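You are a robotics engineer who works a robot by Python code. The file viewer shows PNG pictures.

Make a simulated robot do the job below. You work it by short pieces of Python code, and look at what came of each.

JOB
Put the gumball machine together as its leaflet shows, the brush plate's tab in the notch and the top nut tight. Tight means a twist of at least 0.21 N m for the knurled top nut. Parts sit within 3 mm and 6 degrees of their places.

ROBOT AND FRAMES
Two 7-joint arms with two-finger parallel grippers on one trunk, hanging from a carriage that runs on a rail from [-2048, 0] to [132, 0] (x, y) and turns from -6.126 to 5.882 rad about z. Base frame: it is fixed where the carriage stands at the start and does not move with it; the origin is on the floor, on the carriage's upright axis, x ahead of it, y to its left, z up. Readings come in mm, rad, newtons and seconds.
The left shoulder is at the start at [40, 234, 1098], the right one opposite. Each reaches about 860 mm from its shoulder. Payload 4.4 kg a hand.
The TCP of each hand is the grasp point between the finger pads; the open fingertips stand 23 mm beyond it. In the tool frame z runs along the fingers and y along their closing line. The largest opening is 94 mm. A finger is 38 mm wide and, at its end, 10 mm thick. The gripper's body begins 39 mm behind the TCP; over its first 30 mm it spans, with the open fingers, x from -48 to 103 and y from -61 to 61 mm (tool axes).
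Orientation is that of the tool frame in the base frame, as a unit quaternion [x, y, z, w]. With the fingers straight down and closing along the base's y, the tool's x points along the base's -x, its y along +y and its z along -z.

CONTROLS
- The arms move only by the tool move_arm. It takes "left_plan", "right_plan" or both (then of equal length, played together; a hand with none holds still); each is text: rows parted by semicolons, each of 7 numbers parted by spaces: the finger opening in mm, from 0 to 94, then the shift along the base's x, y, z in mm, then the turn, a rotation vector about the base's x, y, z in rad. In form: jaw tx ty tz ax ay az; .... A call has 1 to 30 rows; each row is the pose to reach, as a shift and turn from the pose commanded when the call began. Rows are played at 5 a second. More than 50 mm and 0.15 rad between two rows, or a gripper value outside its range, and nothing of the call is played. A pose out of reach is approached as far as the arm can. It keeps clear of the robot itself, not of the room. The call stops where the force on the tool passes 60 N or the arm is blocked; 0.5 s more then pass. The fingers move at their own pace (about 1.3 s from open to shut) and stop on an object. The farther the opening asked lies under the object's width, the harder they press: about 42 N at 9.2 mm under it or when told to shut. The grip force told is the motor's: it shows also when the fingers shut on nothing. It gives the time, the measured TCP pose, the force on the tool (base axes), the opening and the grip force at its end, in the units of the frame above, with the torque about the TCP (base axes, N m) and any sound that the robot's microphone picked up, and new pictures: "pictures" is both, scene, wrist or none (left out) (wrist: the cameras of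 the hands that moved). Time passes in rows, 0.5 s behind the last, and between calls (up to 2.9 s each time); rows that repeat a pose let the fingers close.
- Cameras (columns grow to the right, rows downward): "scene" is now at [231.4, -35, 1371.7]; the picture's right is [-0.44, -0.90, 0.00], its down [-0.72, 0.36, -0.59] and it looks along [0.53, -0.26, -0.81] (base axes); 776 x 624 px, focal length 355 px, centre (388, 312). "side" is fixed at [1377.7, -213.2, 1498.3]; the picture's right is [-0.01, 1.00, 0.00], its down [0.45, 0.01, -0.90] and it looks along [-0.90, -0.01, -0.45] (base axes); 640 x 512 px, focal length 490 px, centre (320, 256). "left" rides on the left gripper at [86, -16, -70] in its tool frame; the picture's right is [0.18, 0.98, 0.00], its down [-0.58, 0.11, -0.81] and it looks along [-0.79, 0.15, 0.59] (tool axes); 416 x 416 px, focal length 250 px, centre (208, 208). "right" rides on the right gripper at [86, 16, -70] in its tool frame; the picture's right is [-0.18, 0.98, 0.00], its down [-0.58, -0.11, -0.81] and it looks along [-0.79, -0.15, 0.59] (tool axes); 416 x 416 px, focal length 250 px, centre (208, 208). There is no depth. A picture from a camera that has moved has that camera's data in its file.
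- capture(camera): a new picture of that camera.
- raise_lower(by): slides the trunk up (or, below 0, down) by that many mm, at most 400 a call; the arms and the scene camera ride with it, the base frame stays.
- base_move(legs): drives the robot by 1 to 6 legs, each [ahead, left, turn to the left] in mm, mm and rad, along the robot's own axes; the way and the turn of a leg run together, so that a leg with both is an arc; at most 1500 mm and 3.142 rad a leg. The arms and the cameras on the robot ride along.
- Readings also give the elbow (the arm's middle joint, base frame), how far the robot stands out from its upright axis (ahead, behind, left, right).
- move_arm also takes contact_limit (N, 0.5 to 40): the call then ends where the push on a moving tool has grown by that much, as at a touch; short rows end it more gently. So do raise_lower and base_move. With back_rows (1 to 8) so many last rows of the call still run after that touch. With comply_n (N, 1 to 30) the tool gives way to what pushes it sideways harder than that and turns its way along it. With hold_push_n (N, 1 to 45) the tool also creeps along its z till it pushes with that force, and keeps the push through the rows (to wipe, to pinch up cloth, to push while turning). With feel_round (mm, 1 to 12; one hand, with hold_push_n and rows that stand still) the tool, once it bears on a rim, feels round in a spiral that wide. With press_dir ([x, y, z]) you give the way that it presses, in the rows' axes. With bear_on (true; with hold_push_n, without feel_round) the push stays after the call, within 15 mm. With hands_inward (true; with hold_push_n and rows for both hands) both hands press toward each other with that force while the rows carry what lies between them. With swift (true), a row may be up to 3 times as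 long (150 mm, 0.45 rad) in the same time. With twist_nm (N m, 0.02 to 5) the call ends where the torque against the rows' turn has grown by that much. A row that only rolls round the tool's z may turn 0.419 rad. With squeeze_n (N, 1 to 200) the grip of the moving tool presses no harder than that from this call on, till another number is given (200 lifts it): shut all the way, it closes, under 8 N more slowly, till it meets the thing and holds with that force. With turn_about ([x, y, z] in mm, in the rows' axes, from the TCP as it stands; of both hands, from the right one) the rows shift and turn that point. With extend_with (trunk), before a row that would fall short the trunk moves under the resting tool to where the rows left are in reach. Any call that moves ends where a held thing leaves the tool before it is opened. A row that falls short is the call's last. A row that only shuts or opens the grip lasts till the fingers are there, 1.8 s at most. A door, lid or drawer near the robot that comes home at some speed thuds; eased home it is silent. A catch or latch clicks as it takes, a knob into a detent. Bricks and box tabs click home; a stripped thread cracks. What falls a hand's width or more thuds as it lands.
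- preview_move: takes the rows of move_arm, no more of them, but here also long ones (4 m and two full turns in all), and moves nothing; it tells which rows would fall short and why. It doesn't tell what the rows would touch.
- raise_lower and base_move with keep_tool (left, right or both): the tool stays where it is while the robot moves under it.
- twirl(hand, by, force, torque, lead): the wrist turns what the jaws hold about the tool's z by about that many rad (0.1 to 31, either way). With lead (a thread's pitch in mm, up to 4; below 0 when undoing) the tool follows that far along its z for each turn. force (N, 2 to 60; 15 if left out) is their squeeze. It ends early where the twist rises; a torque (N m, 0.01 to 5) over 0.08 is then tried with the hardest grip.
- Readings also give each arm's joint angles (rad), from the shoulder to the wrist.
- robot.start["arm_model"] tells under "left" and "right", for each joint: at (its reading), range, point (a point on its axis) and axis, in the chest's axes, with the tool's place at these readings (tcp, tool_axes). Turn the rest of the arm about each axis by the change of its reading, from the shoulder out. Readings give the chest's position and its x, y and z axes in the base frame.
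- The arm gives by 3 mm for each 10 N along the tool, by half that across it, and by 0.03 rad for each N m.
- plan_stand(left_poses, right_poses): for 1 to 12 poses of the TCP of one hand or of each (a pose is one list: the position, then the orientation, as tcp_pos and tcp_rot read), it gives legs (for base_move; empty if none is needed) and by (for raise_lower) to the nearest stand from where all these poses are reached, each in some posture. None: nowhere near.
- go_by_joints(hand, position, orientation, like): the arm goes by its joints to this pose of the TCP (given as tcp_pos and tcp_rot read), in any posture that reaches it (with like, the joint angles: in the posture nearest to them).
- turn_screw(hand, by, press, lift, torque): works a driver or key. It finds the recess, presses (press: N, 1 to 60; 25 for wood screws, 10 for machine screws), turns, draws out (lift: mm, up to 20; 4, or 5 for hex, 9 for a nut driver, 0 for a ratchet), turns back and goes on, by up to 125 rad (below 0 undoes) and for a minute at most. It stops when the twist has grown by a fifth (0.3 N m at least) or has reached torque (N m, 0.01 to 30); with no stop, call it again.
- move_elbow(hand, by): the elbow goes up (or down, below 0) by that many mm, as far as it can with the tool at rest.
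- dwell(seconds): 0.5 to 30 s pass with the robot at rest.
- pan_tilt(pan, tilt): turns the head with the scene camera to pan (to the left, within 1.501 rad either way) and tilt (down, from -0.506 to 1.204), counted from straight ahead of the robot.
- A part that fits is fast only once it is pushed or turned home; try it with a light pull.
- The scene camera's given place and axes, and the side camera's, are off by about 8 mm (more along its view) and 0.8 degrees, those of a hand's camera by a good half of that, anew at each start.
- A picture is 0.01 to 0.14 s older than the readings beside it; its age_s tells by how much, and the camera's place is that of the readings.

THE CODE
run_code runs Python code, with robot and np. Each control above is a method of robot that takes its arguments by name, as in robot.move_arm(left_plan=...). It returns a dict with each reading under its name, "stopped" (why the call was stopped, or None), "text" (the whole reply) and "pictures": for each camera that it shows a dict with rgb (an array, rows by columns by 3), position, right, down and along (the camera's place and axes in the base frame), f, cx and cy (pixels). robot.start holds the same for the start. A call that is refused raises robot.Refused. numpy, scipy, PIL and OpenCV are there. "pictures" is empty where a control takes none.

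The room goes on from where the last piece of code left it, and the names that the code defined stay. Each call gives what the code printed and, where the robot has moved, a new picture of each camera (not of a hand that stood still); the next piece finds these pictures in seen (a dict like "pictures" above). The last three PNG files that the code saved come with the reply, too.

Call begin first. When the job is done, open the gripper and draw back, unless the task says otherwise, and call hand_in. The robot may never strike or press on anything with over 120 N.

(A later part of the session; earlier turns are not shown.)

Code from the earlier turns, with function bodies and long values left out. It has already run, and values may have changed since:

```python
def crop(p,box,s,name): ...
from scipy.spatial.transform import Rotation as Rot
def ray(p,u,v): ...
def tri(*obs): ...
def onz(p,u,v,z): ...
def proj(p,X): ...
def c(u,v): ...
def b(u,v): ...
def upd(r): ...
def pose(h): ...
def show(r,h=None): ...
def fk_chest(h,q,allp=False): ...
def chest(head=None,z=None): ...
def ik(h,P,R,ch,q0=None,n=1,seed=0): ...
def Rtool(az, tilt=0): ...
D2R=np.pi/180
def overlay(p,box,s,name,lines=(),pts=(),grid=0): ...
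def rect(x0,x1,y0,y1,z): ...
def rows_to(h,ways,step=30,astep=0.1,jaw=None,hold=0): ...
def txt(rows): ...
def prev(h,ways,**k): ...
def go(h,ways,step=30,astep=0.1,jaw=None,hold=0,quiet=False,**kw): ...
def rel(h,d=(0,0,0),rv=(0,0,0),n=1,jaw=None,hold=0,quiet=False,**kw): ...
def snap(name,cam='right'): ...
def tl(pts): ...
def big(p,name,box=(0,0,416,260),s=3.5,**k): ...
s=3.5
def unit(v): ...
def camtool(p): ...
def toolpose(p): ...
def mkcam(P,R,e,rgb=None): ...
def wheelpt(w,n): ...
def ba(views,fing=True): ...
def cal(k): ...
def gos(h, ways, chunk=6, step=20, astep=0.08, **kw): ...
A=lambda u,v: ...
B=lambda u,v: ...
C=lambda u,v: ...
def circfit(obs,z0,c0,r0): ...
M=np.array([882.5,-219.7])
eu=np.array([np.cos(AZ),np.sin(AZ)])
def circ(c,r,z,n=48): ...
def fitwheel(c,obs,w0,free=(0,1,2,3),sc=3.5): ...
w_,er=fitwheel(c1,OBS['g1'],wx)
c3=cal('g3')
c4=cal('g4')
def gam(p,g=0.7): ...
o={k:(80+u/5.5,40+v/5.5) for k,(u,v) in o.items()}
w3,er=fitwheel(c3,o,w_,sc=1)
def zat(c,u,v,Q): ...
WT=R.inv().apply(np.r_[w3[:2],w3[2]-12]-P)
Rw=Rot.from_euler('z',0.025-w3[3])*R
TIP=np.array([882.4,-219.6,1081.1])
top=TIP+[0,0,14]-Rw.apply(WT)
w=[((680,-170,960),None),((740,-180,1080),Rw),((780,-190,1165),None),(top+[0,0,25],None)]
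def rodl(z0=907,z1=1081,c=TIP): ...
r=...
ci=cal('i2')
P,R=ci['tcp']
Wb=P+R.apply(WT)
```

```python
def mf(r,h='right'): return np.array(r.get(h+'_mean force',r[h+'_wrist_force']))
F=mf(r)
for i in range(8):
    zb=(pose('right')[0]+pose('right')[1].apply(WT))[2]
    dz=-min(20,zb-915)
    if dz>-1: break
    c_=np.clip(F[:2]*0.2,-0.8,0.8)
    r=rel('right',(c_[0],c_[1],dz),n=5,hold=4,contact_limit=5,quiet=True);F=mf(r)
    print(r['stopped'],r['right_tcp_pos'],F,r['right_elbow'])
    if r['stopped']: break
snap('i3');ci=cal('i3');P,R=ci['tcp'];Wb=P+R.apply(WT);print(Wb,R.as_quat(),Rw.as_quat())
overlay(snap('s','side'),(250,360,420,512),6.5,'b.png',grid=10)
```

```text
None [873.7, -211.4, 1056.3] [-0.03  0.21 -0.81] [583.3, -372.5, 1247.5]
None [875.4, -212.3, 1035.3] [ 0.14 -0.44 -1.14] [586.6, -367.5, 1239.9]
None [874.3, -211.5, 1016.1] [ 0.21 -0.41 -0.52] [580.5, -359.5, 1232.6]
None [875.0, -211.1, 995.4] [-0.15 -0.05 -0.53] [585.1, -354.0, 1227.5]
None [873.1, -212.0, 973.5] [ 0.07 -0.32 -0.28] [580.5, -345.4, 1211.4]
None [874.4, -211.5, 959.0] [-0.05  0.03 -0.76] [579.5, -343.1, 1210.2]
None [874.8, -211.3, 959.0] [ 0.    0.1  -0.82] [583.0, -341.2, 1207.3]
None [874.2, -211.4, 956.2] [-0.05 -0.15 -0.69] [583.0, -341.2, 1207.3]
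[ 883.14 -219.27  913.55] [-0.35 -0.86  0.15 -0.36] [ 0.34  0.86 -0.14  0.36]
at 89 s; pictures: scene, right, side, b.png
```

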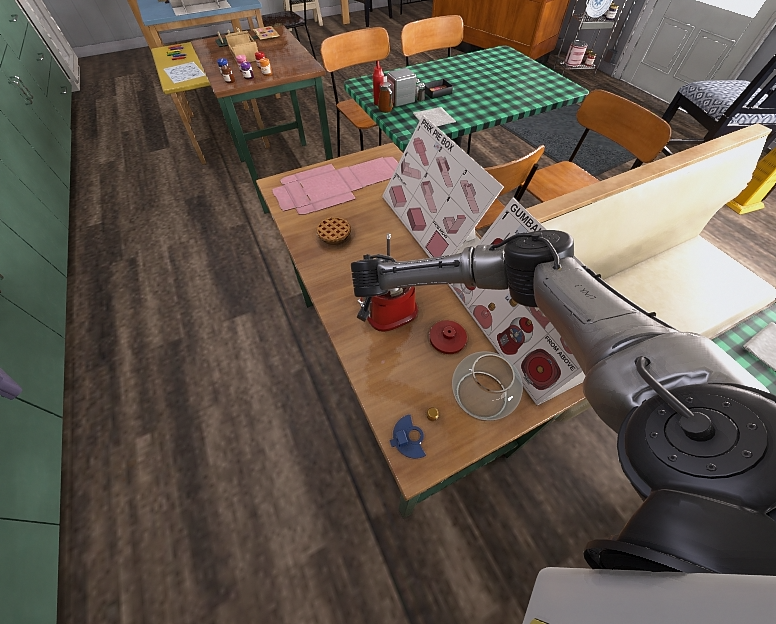

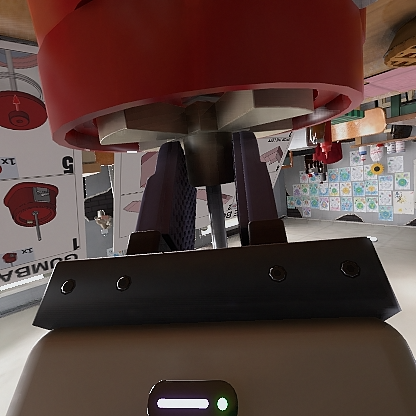

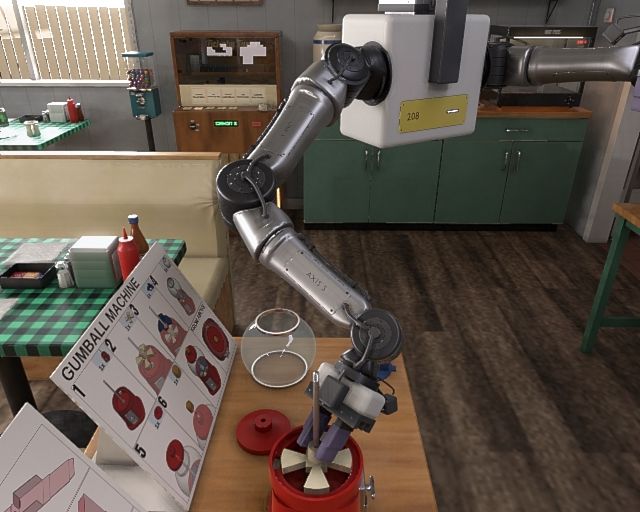

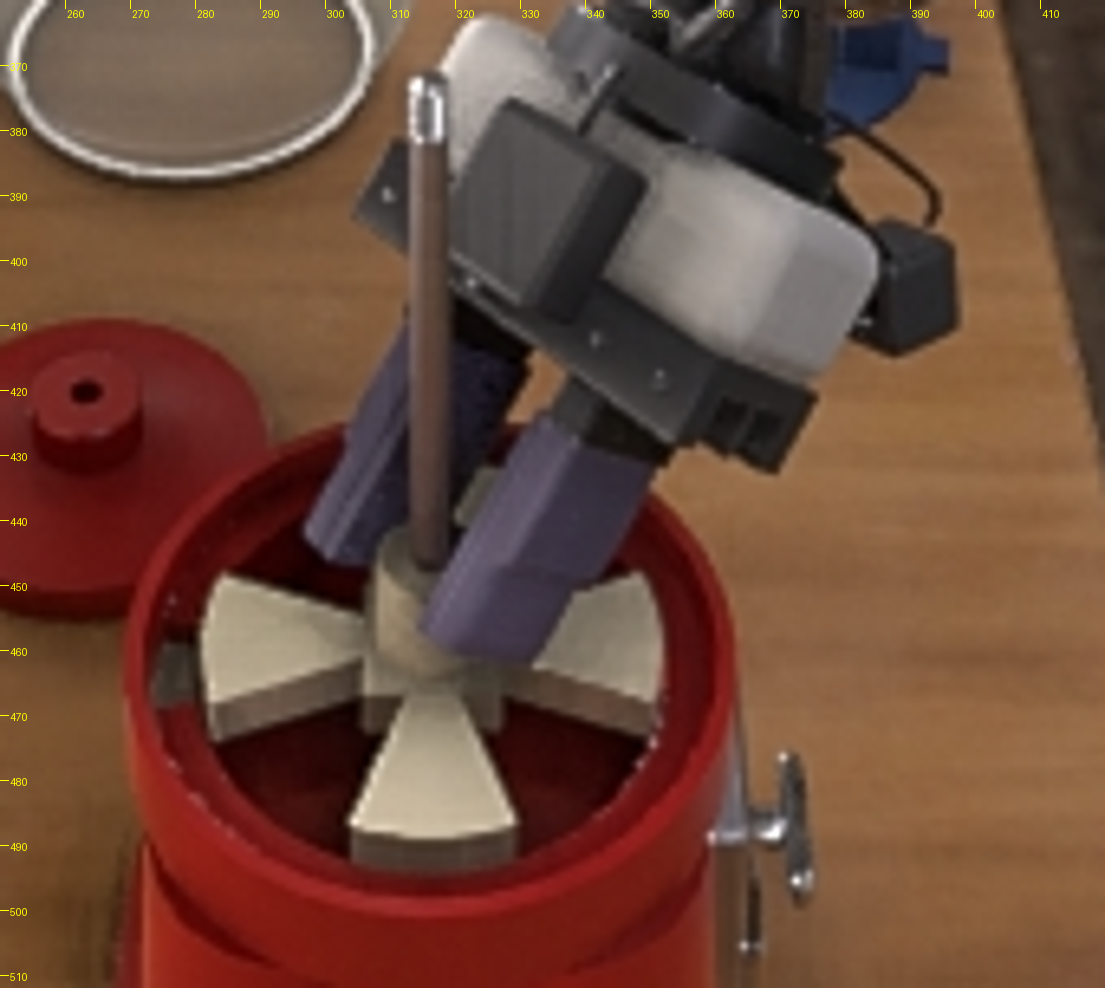

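```python
r=rel('right',(0,0,-22),n=22,hold=2,contact_limit=4)
P,R=pose('right');print(P+R.apply(WT))
r=upd(robot.dwell(seconds=1));print(mf(r))
overlay(snap('s','side'),(250,360,420,512),6.5,'b.png',grid=10)
```

```text
stopped: stopped in row 18 (right hand): the force on the tool changed by as much as was asked; the commanded pose now lies on the row's line, as far along as the tool got t 92.9
right [874.7, -211.8, 942.7] [0.346, 0.856, -0.145, 0.355] F [-0.4, 0.1, 0.8] M [0.03, -0.02, 0.0] gap 23.6 24.3 
   q [0.742, 0.951, -1.178, 1.279, 0.391, -1.321, 1.911] elbow [577.2, -335.2, 1195.0]
[ 882.98 -220.    899.97]
[-0.42 -0.51  0.48]
at 94 s; pictures: scene, right, side, b.png
```

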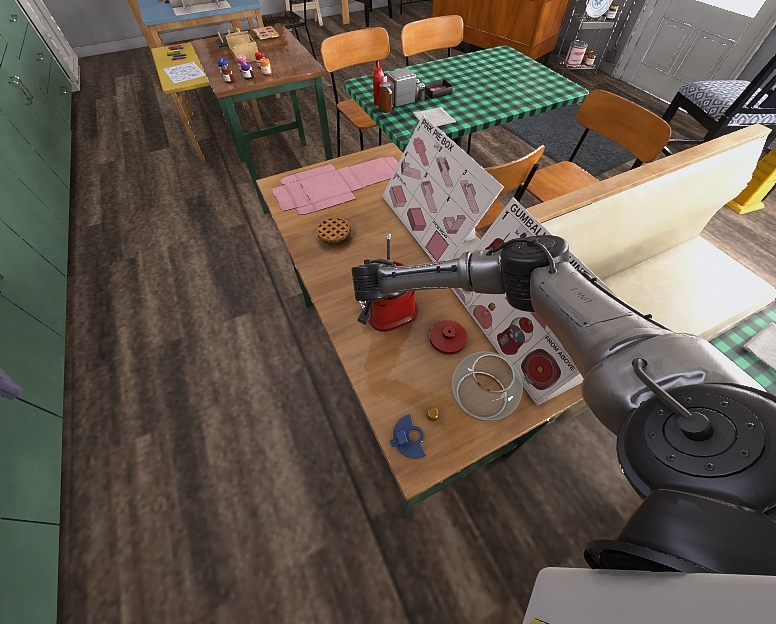

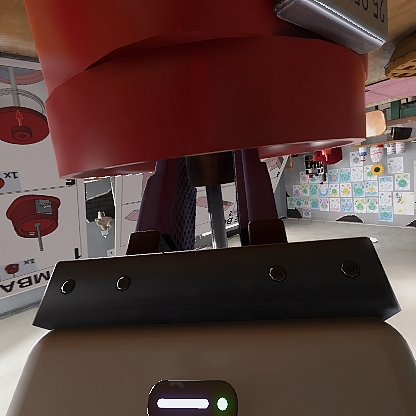

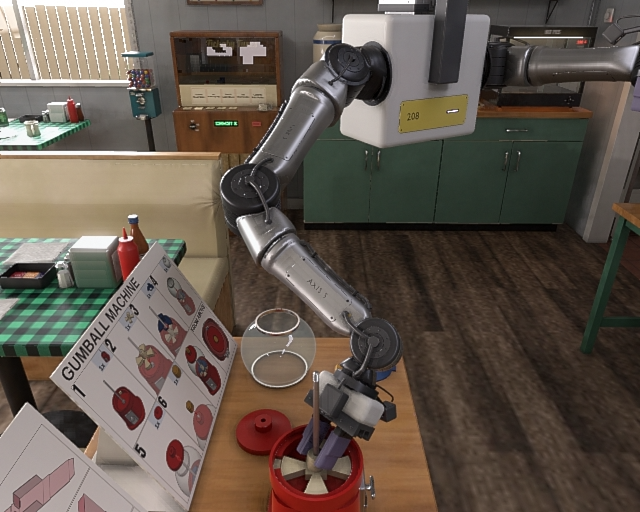

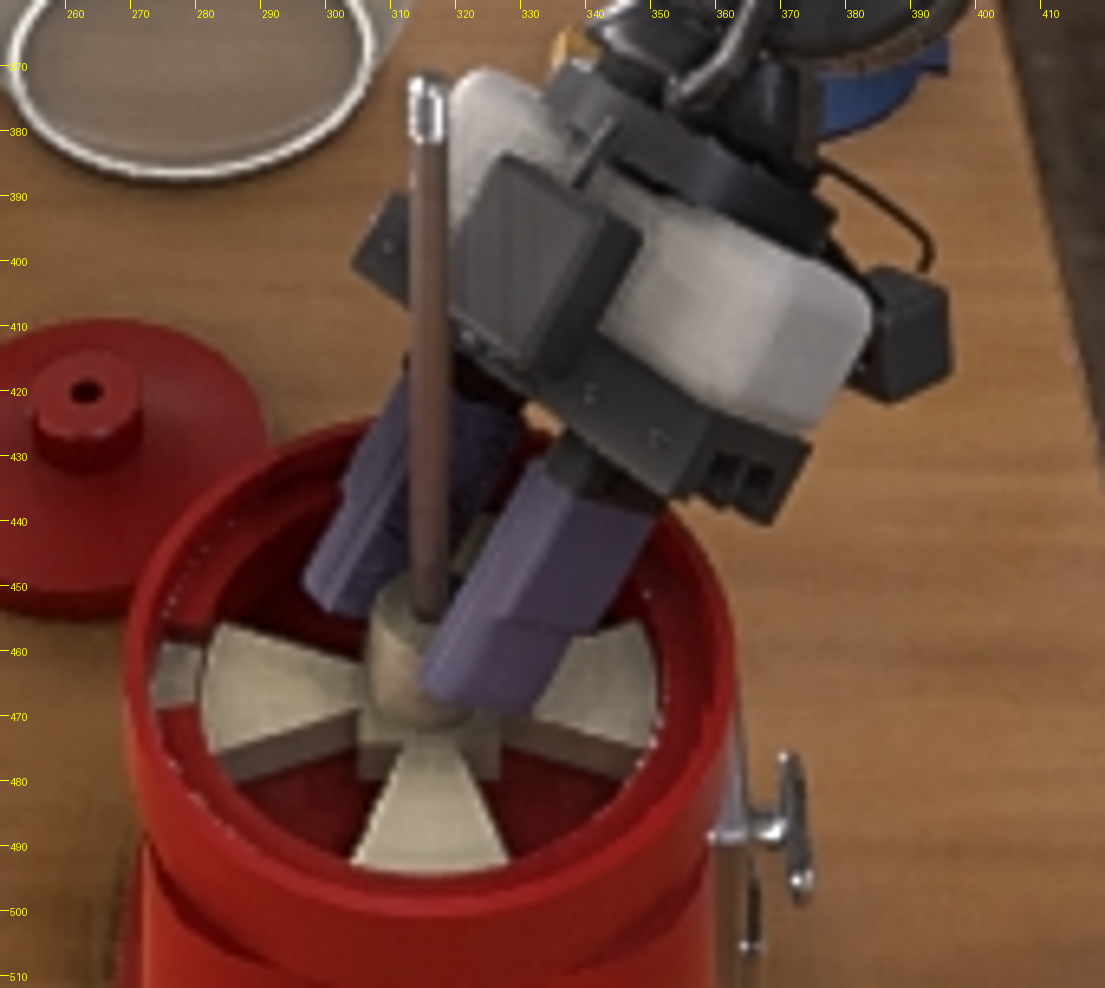

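```python
rel('right',jaw=36,hold=4)
AZ2=2.38;eu2=np.array([np.cos(AZ2),np.sin(AZ2),0])
r=rel('right',eu2*30+[0,0,45],n=8,contact_limit=6)
P,R=pose('right')
gos('right',[(P+eu2*50+[0,0,50],None),((785,-200,1030),Rtool(2.9,0.0))],jaw=94)
snap('m4');m4=cal('m4')
wm=np.array([882.5,-219.7,909.5,0.025,49.6,0.35,24])
overlay(gam(m4),(130,90,300,230),8,'a.png',grid=10,pts=[(wheelpt(wm,a+b_),'cyan') for a in 'ABCD' for b_ in '+-'],lines=[(circ(M,66.7,922.6),'lime')])
```

```text
stopped: None t 95.4
right [874.7, -211.7, 942.7] [0.346, 0.856, -0.145, 0.355] F [-0.1, 0.1, -0.2] M [-0.02, -0.02, -0.03] gap 35.6 0.1 
   q [0.744, 0.951, -1.178, 1.279, 0.391, -1.321, 1.911] elbow [577.2, -335.2, 1195.0]
stopped: None t 98.0
right [852.0, -191.9, 987.5] [0.346, 0.856, -0.144, 0.355] F [1.2, -0.2, 0.8] M [-0.02, 0.0, -0.01] gap 35.6 0.0 
   q [0.757, 1.009, -1.147, 1.48, 0.41, -1.48, 1.925] elbow [576.6, -351.3, 1216.2]
stopped: None t 102.7
right [785.1, -201.6, 1030.1] [0.118, 0.993, 0.0, 0.001] F [-0.2, -0.1, 0.3] M [-0.04, 0.02, 0.01] gap 94.1 0.1 
   q [0.738, 1.255, -1.011, 1.604, 1.323, -1.337, 1.094] elbow [557.0, -419.4, 1274.3]
at 103 s; pictures: scene, right, side, a.png
```

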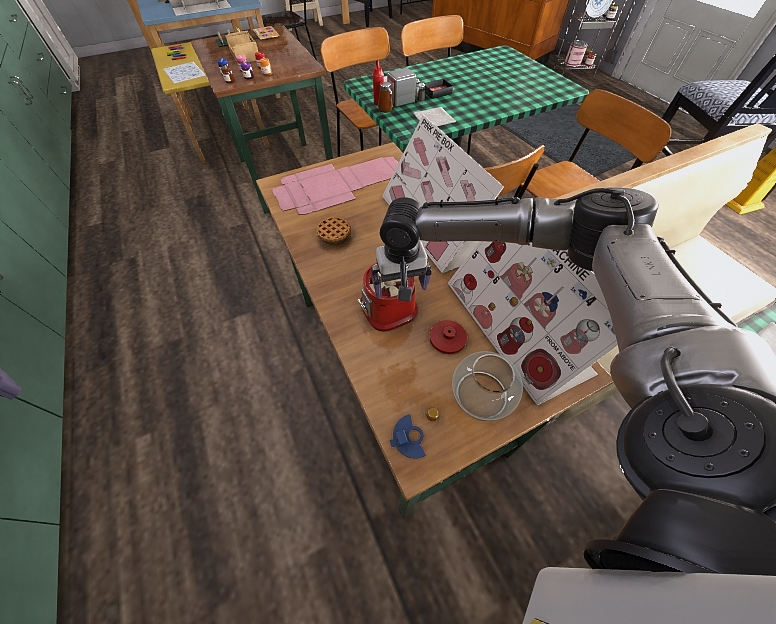

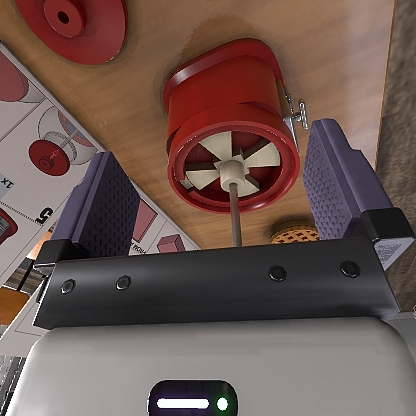

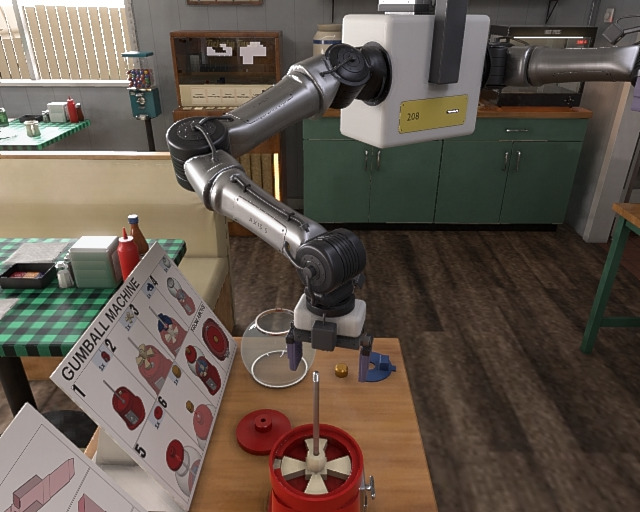

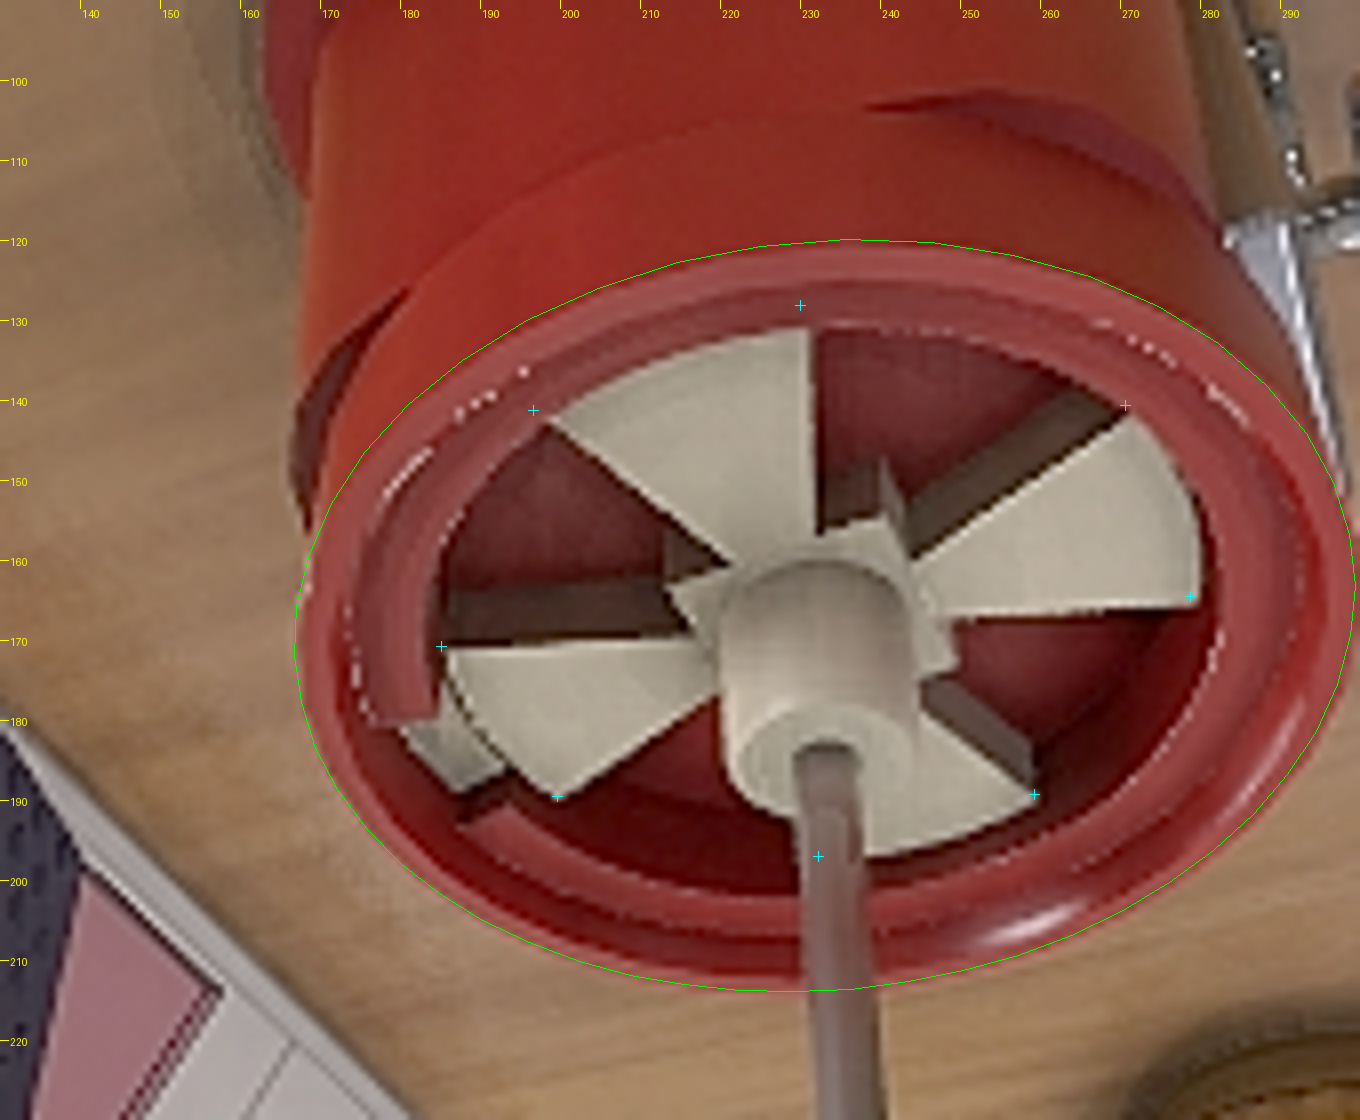

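```python
gos('right',[((600,-110,1010),Rtool(np.pi,0)),((535,-105,895),None)]);big(snap('p1'),'a.png')
gos('right',[((525,-100,895),Rtool(1.8,0))]);big(snap('p2'),'b.png')
gos('right',[((535,-100,895),Rtool(np.pi,0)),((520,-105,895),Rtool(3.9,0))]);big(snap('p3'),'c.png')
```

```text
stopped: None t 108.4
right [536.8, -104.6, 898.0] [-0.001, 1.0, 0.0, -0.001] F [0.5, 0.1, 0.9] M [0.01, -0.03, 0.02] gap 94.1 0.1 
   q [0.44, 1.094, -1.264, 2.087, 0.766, -1.213, 1.609] elbow [528.0, -401.1, 1194.6]
stopped: None t 113.1
right [525.1, -99.4, 893.7] [0.622, 0.783, 0.0, -0.002] F [-0.5, 0.2, 1.1] M [0.02, -0.03, 0.01] gap 94.1 0.0 
   q [0.209, 1.025, -0.995, 2.101, 0.71, -1.316, 2.878] elbow [494.1, -406.9, 1161.7]
stopped: None t 120.7
right [520.5, -104.7, 894.0] [-0.373, 0.928, 0.001, 0.001] F [-0.1, -0.3, 0.3] M [-0.02, 0.04, 0.01] gap 94.1 0.0 
   q [0.515, 1.098, -1.398, 2.112, 0.731, -1.182, 0.932] elbow [537.3, -396.7, 1201.6]
at 121 s; pictures: scene, right, side, a.png, b.png, c.png
```

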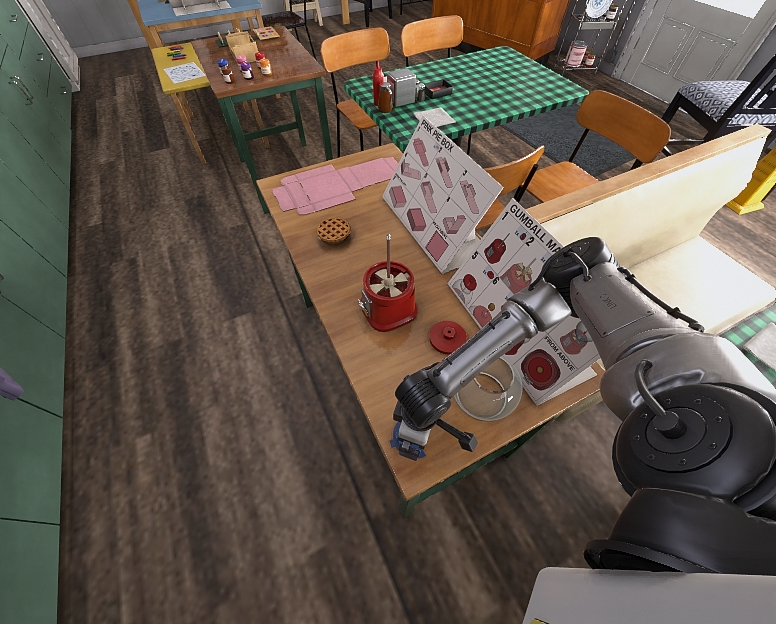

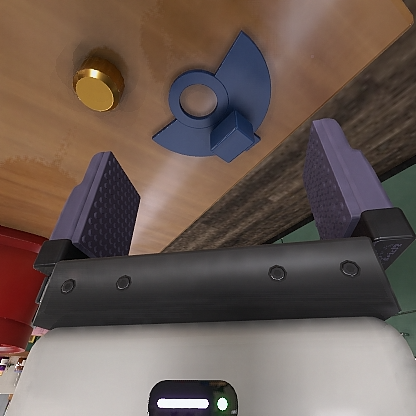

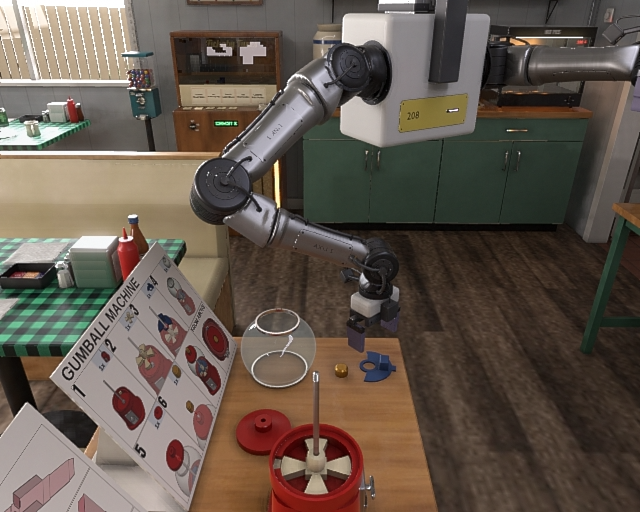

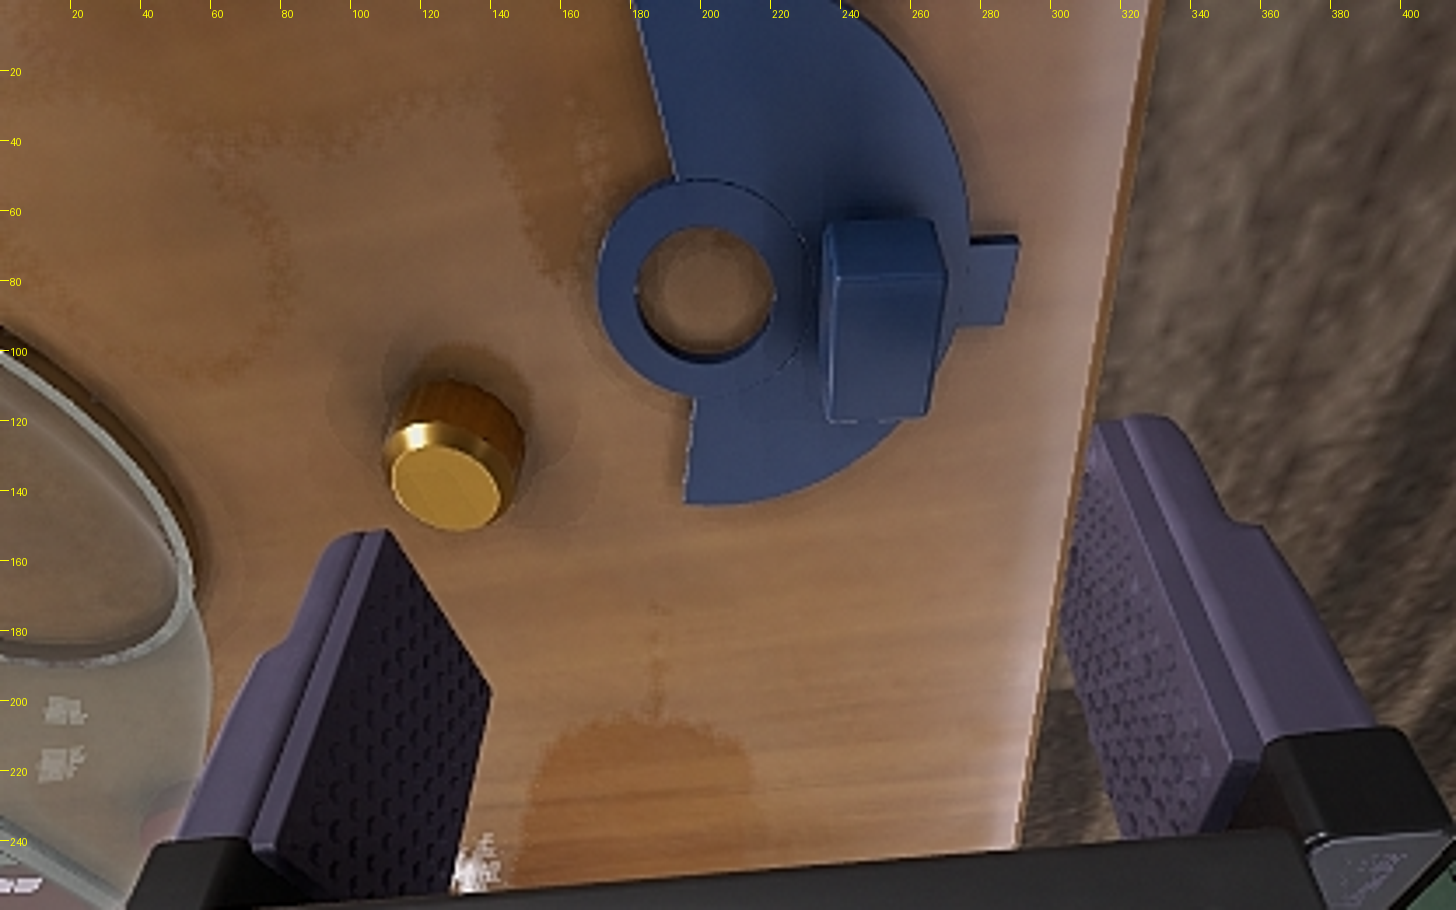

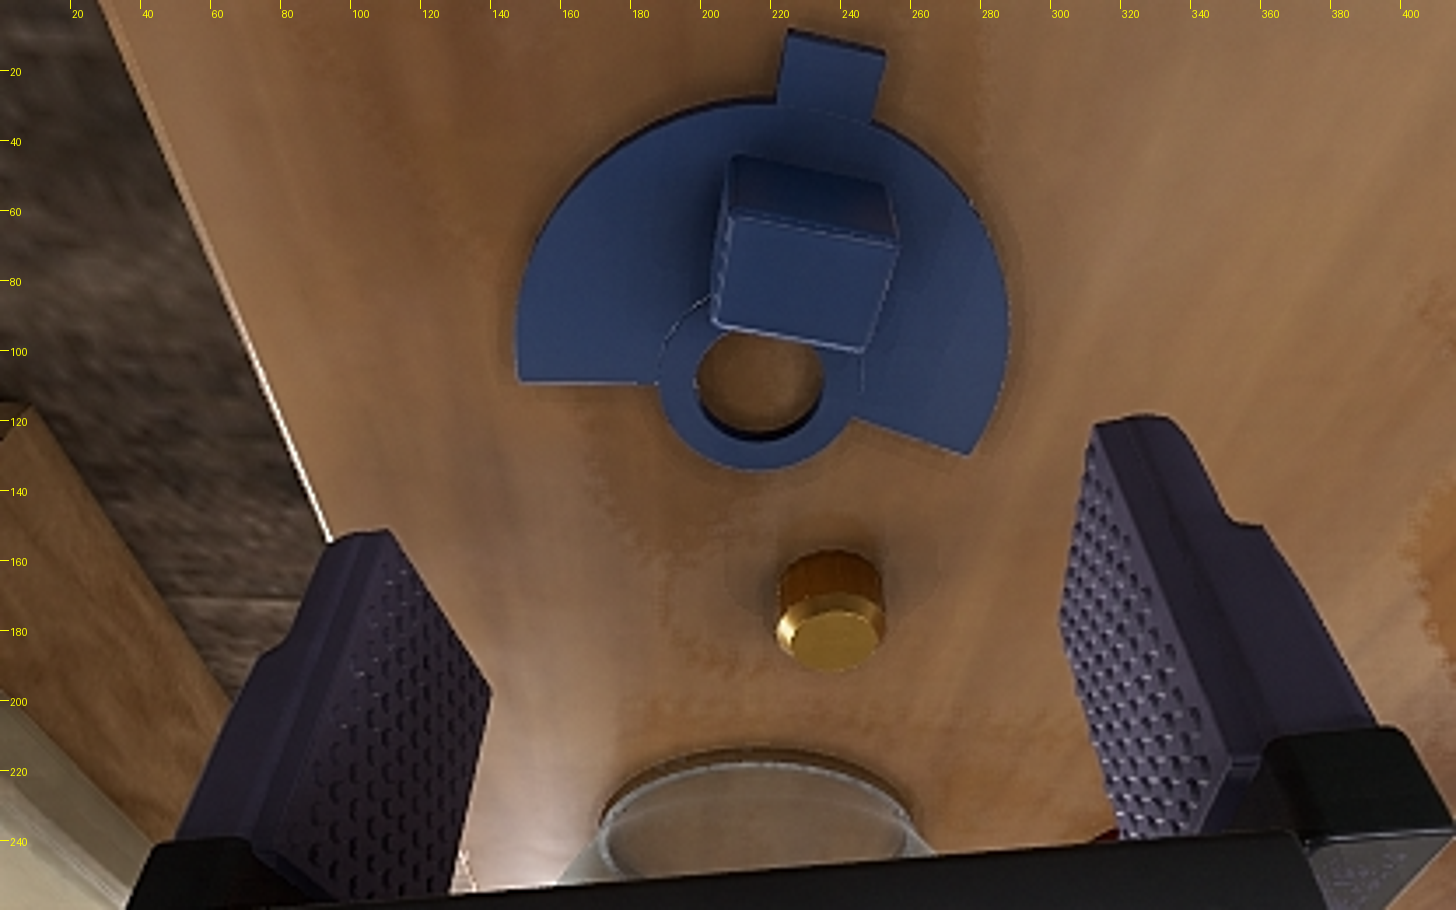

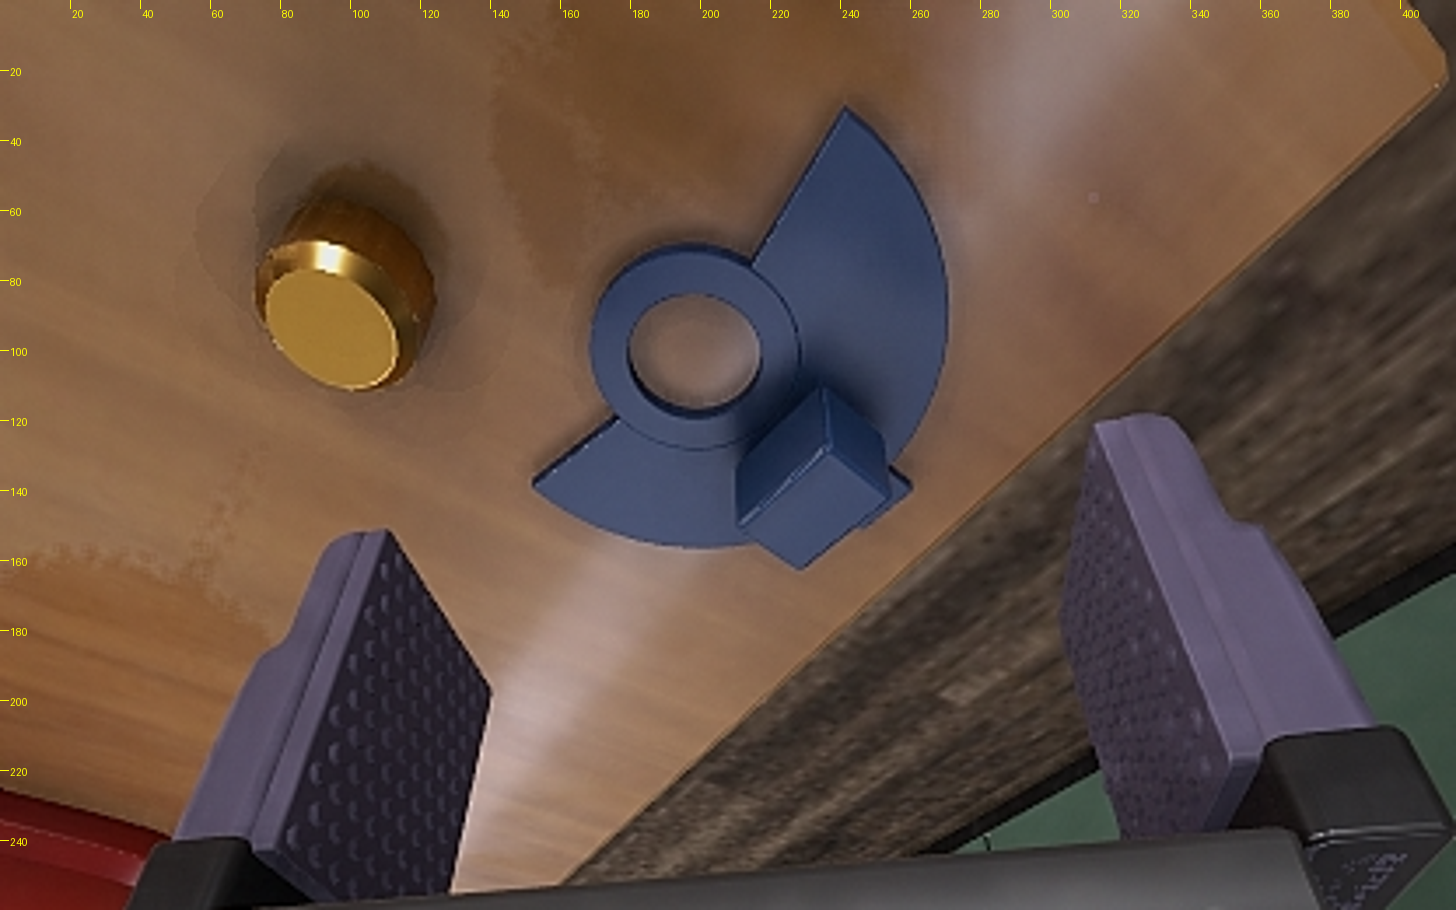

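```python
PO={'p1':{'ring':(705,294),'c+':(684,502),'t+':(1004,324),'t-':(1019,245),'b--':(831,277),'b-+':(947,273),'b++':(929,416),'b+-':(827,421),'nut':(446,487)},
'p2':{'ring':(760,385),'c-':(518,381),'c+':(970,455),'t-':(788,37),'t+':(885,58),'b-+':(727,214),'b++':(899,243),'b+-':(862,353),'b--':(712,325),'nut':(833,641)},
'p3':{'ring':(695,356),'c-':(846,110),'c+':(532,487),'t-':(912,487),'b--':(828,449),'b+-':(737,527),'b++':(800,570),'b-+':(891,497),'nut':(332,329)}}
PP={}
for n in PO['p2']:
    X,e=tri(*[(cal(k),PO[k][n][0]/s,PO[k][n][1]/s) for k in PO if n in PO[k]]);PP[n]=X;print(n,X,e)
tb=(PP['t+']+PP['t-'])/2-PP['ring'];bl=np.mean([PP[k] for k in('b--','b-+','b++','b+-')],0)-PP['ring'];cc=PP['c+']-PP['c-']
print('tab',np.linalg.norm(tb[:2]),np.arctan2(tb[1],tb[0]),'block',bl,np.arctan2(bl[1],bl[0]),'chord',np.linalg.norm(cc),np.arctan2(cc[1],cc[0])+np.pi/2)
p1=cal('p1');print('ring in',np.linalg.norm(onz(p1,635/s,294/s,803)-onz(p1,776/s,294/s,803)),'nut dia',np.linalg.norm(onz(cal('p2'),776/s,630/s,817)-onz(cal('p2'),886/s,630/s,817)))
```

```text
ring [ 529.57 -109.38  802.16] [0.4, 0.3, 0.3]
c- [ 480.07 -110.79  802.28] [0.1, 0.1]
c+ [ 577.17 -124.1   802.38] [0.6, 0.3, 0.4]
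t- [529.95 -51.07 802.7 ] [0.6, 0.1, 0.6]
t+ [545.21 -52.93 803.03] [0.1, 0.1]
b-+ [521.68 -67.32 825.21] [0.1, 0.2, 0.1]
b++ [548.26 -70.28 824.59] [0.1, 0.3, 0.3]
b+- [545.59 -88.77 824.82] [0.4, 0.2, 0.4]
b-- [519.63 -85.24 824.82] [0.9, 0.4, 0.6]
nut [ 552.46 -170.02  817.23] [0.4, 0.3, 0.3]
tab 57.93472610879701 1.432163906528732 block [ 4.22 31.47 22.7 ] 1.4375222806562704 chord 98.01183586841331 1.4345510340277354
ring in 26.98851728832446 nut dia 27.272912891707023
at 121 s; pictures: none, as the robot has not moved
```

```python
T30=30*D2R;AP=1.435;ep=np.array([np.cos(AP),np.sin(AP)])
GP=np.r_[PP['ring'][:2]+35.5*ep,802.5+2.5+29.4];print(GP)
prev('right',[((540,-90,920),Rtool(2.6,0.1)),(GP+[0,0,50],Rtool(AP,T30)),(GP,None)])
for q0 in ([0.04,0.49,-0.64,1.75,0.23,-1.94,2.75],):
    for hd in (0.55,0.3,0.1):
        o=ik('right',GP,Rtool(AP,T30),chest(hd,1367),q0,1)[0];print(hd,o)
```

```text
[534.38 -74.2  834.4 ]
every row is in reach
0.55 (np.float64(0.004173781062291459), np.float64(4.440892098500626e-16), array([ 0.05,  0.45, -0.58,  1.72,  0.24, -2.01,  2.81]), array([ 398.19, -281.73, 1023.9 ]))
0.3 (np.float64(0.0031549606918644317), np.float64(0.0019157338583206673), array([ 0.23,  0.28, -0.74,  1.55,  0.13, -2.01,  2.66]), array([ 360.81, -260.64, 1016.11]))
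0.1 (np.float64(0.009006677412433304), np.float64(0.07346778253675845), array([ 0.47,  0.22, -1.1 ,  1.39,  0.32, -1.93,  2.75]), array([ 376.28, -265.57, 1042.03]))
at 121 s; pictures: scene, side
```

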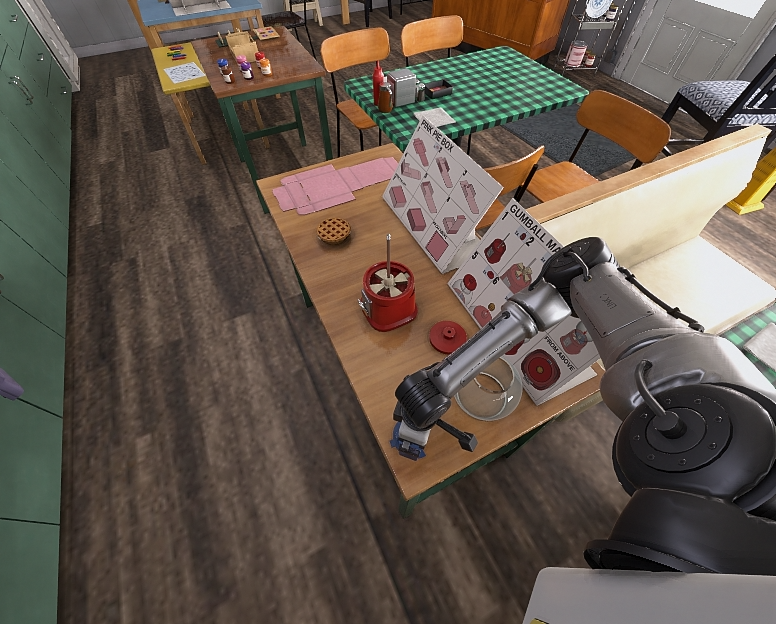

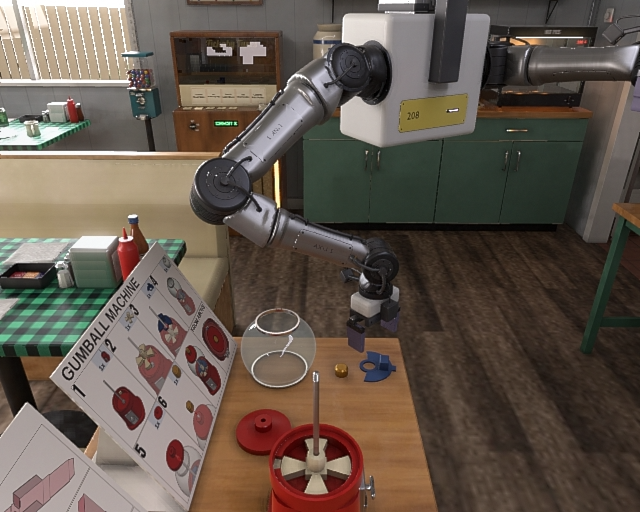

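```python
BC=PP['ring']+bl;AV=AP+np.pi/2
gos('right',[(np.r_[BC[:2],880],Rtool(AV,0))],jaw=36)
go('right',(np.r_[BC[:2],850],Rtool(AV,0)),step=8,hold=2)
snap('p4');p4=cal('p4')
big(p4,'a.png',pts=[(PP[k],'red') for k in PP])
```

```text
stopped: None t 124.0
right [532.0, -77.1, 881.5] [0.068, 0.998, 0.001, -0.001] F [-0.4, 0.2, -0.3] M [0.01, 0.04, 0.02] gap 35.8 0.0 
   q [0.414, 0.998, -1.227, 2.033, 0.737, -1.257, 1.745] elbow [524.9, -380.1, 1164.9]
stopped: None t 125.3
right [533.9, -78.1, 848.6] [0.067, 0.998, -0.001, 0.002] F [0.6, -1.1, -0.4] M [0.01, 0.02, 0.0] gap 35.8 0.1 
   q [0.387, 0.958, -1.239, 1.946, 0.698, -1.206, 1.724] elbow [518.6, -374.5, 1149.4]
at 125 s; pictures: scene, right, side, a.png
```

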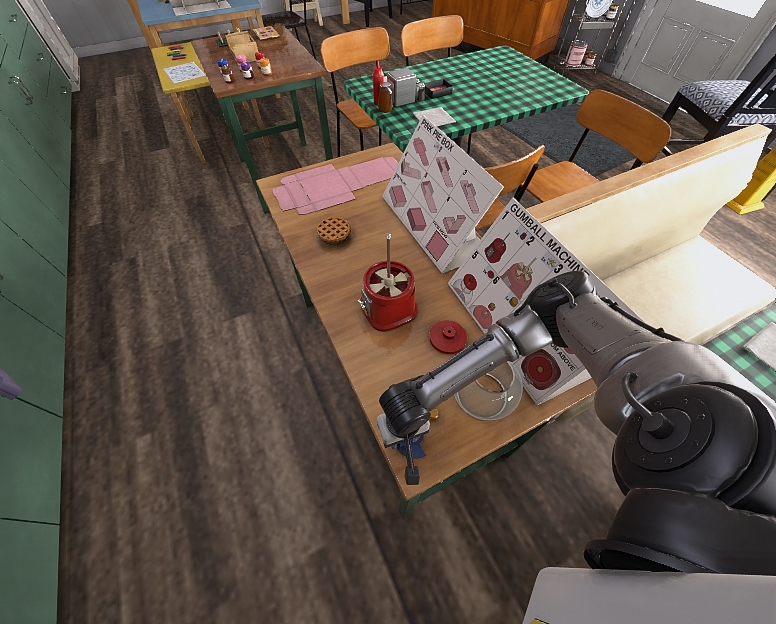

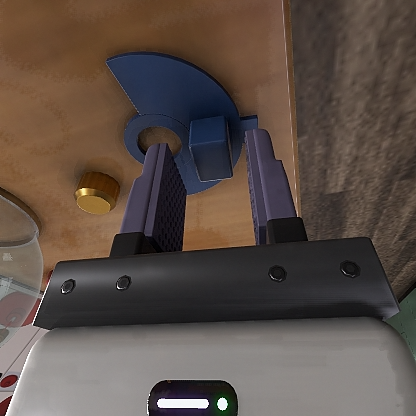

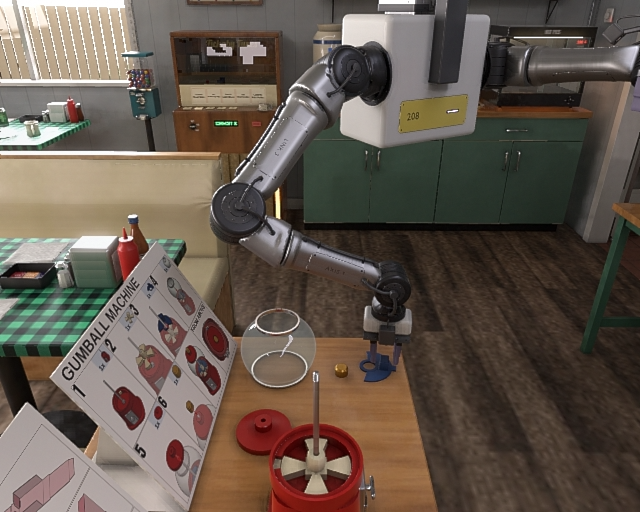

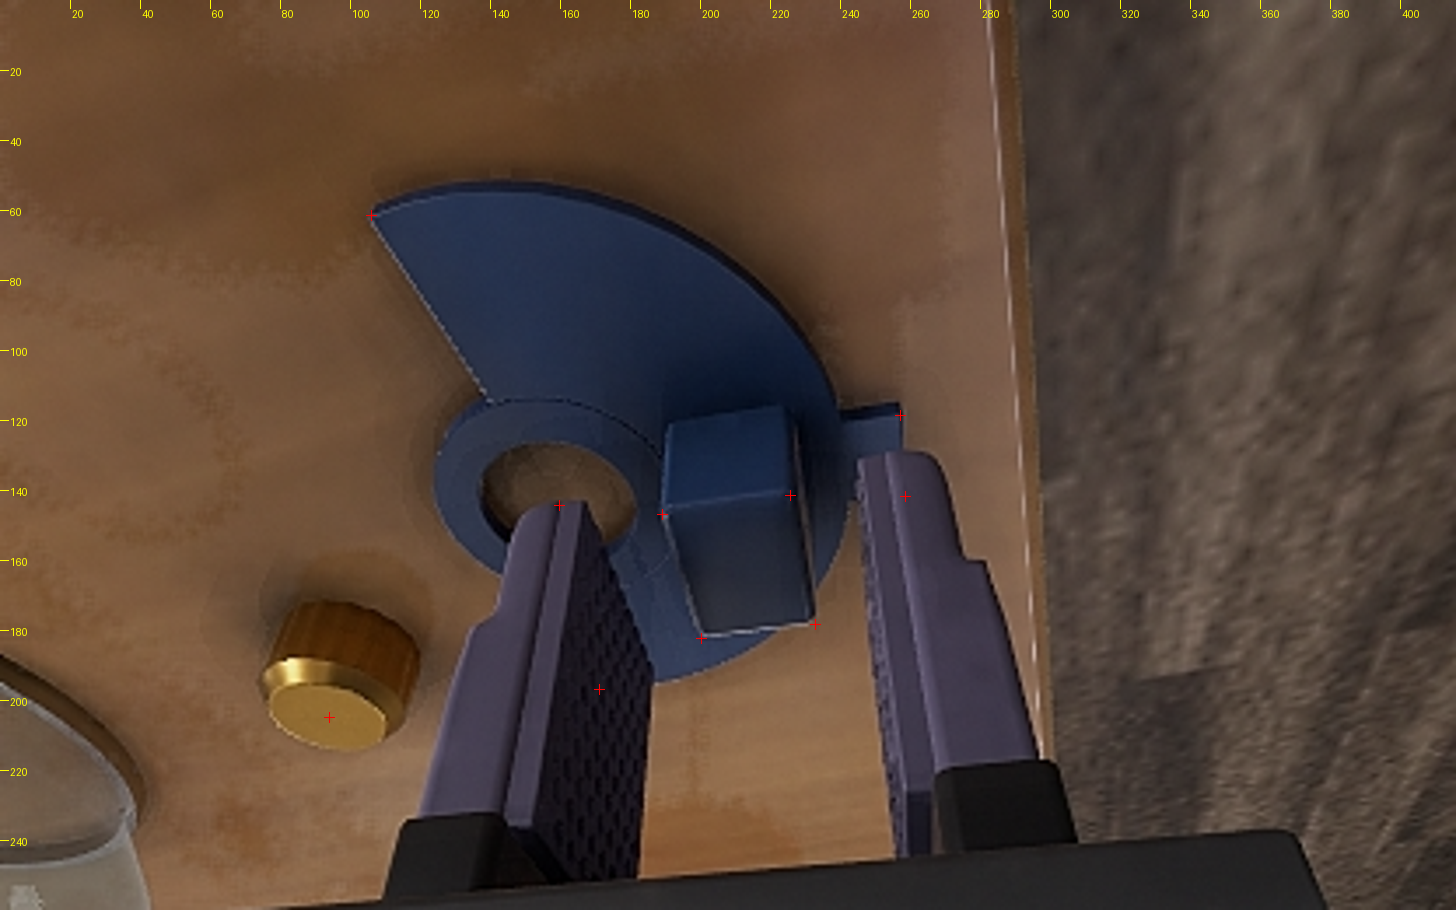

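```python
rel('right',(0,0,-20),n=5,hold=1,contact_limit=5)
r=rel('right',jaw=0,hold=7,squeeze_n=20)
assert 14<r['right_finger_gap']<22
z0=pose('right')[0][2]
rel('right',(0,0,40),n=5)
gos('right',[((600,-100,875),Rtool(AV+0.6,0)),((660,-125,870),Rtool(AV+1.5,0))])
go('right',((660,-125,z0+8),Rtool(AV+1.5,0)),step=8,contact_limit=4)
r=rel('right',(0,0,-14),n=14,contact_limit=3)
big(snap('p5'),'a.png')
```

```text
stopped: None t 126.8
right [534.8, -79.2, 831.6] [0.067, 0.998, -0.001, 0.002] F [-0.3, -0.9, -0.5] M [-0.01, -0.02, 0.0] gap 35.8 0.1 
   q [0.37, 0.932, -1.244, 1.887, 0.681, -1.171, 1.71] elbow [512.2, -367.7, 1141.3]
stopped: None t 129.9
right [533.5, -77.9, 829.7] [0.067, 0.998, -0.001, 0.002] F [0.0, 0.6, -0.2] M [-0.02, 0.01, 0.0] gap 19.4 20.1 
   q [0.37, 0.93, -1.244, 1.885, 0.681, -1.173, 1.709] elbow [512.3, -368.3, 1139.1]
stopped: None t 131.3
right [534.2, -79.6, 871.6] [0.067, 0.998, -0.001, 0.002] F [-0.3, -1.2, 0.2] M [0.02, -0.02, -0.01] gap 19.4 20.5 
   q [0.41, 0.99, -1.239, 2.005, 0.721, -1.239, 1.742] elbow [521.8, -376.1, 1162.3]
stopped: None t 136.9
right [660.3, -122.6, 871.3] [-0.629, 0.778, 0.001, 0.0] F [0.2, -0.6, 0.2] M [0.0, 0.02, 0.0] gap 19.4 19.9 
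   q [0.702, 1.077, -1.424, 1.705, 1.038, -1.025, -0.063] elbow [563.2, -376.6, 1214.0]
stopped: None t 138.6
right [661.2, -126.3, 837.4] [-0.632, 0.775, 0.001, 0.0] F [-0.3, -0.5, -0.2] M [-0.04, -0.01, -0.02] gap 19.4 20.1 
   q [0.663, 1.026, -1.433, 1.613, 1.025, -0.967, -0.094] elbow [558.2, -364.1, 1199.1]
stopped: stopped in row 11 (right hand): the force on the tool changed by as much as was asked; the commanded pose now lies on the row's line, as far along as the tool got t 141.3
right [661.1, -124.7, 830.2] [-0.632, 0.775, 0.001, 0.001] F [-0.2, 0.4, 1.9] M [0.03, -0.05, 0.03] gap 19.4 20.3 
   q [0.654, 1.014, -1.435, 1.588, 1.021, -0.953, -0.101] elbow [558.4, -362.2, 1195.7]
at 141 s; pictures: scene, right, side, a.png
```

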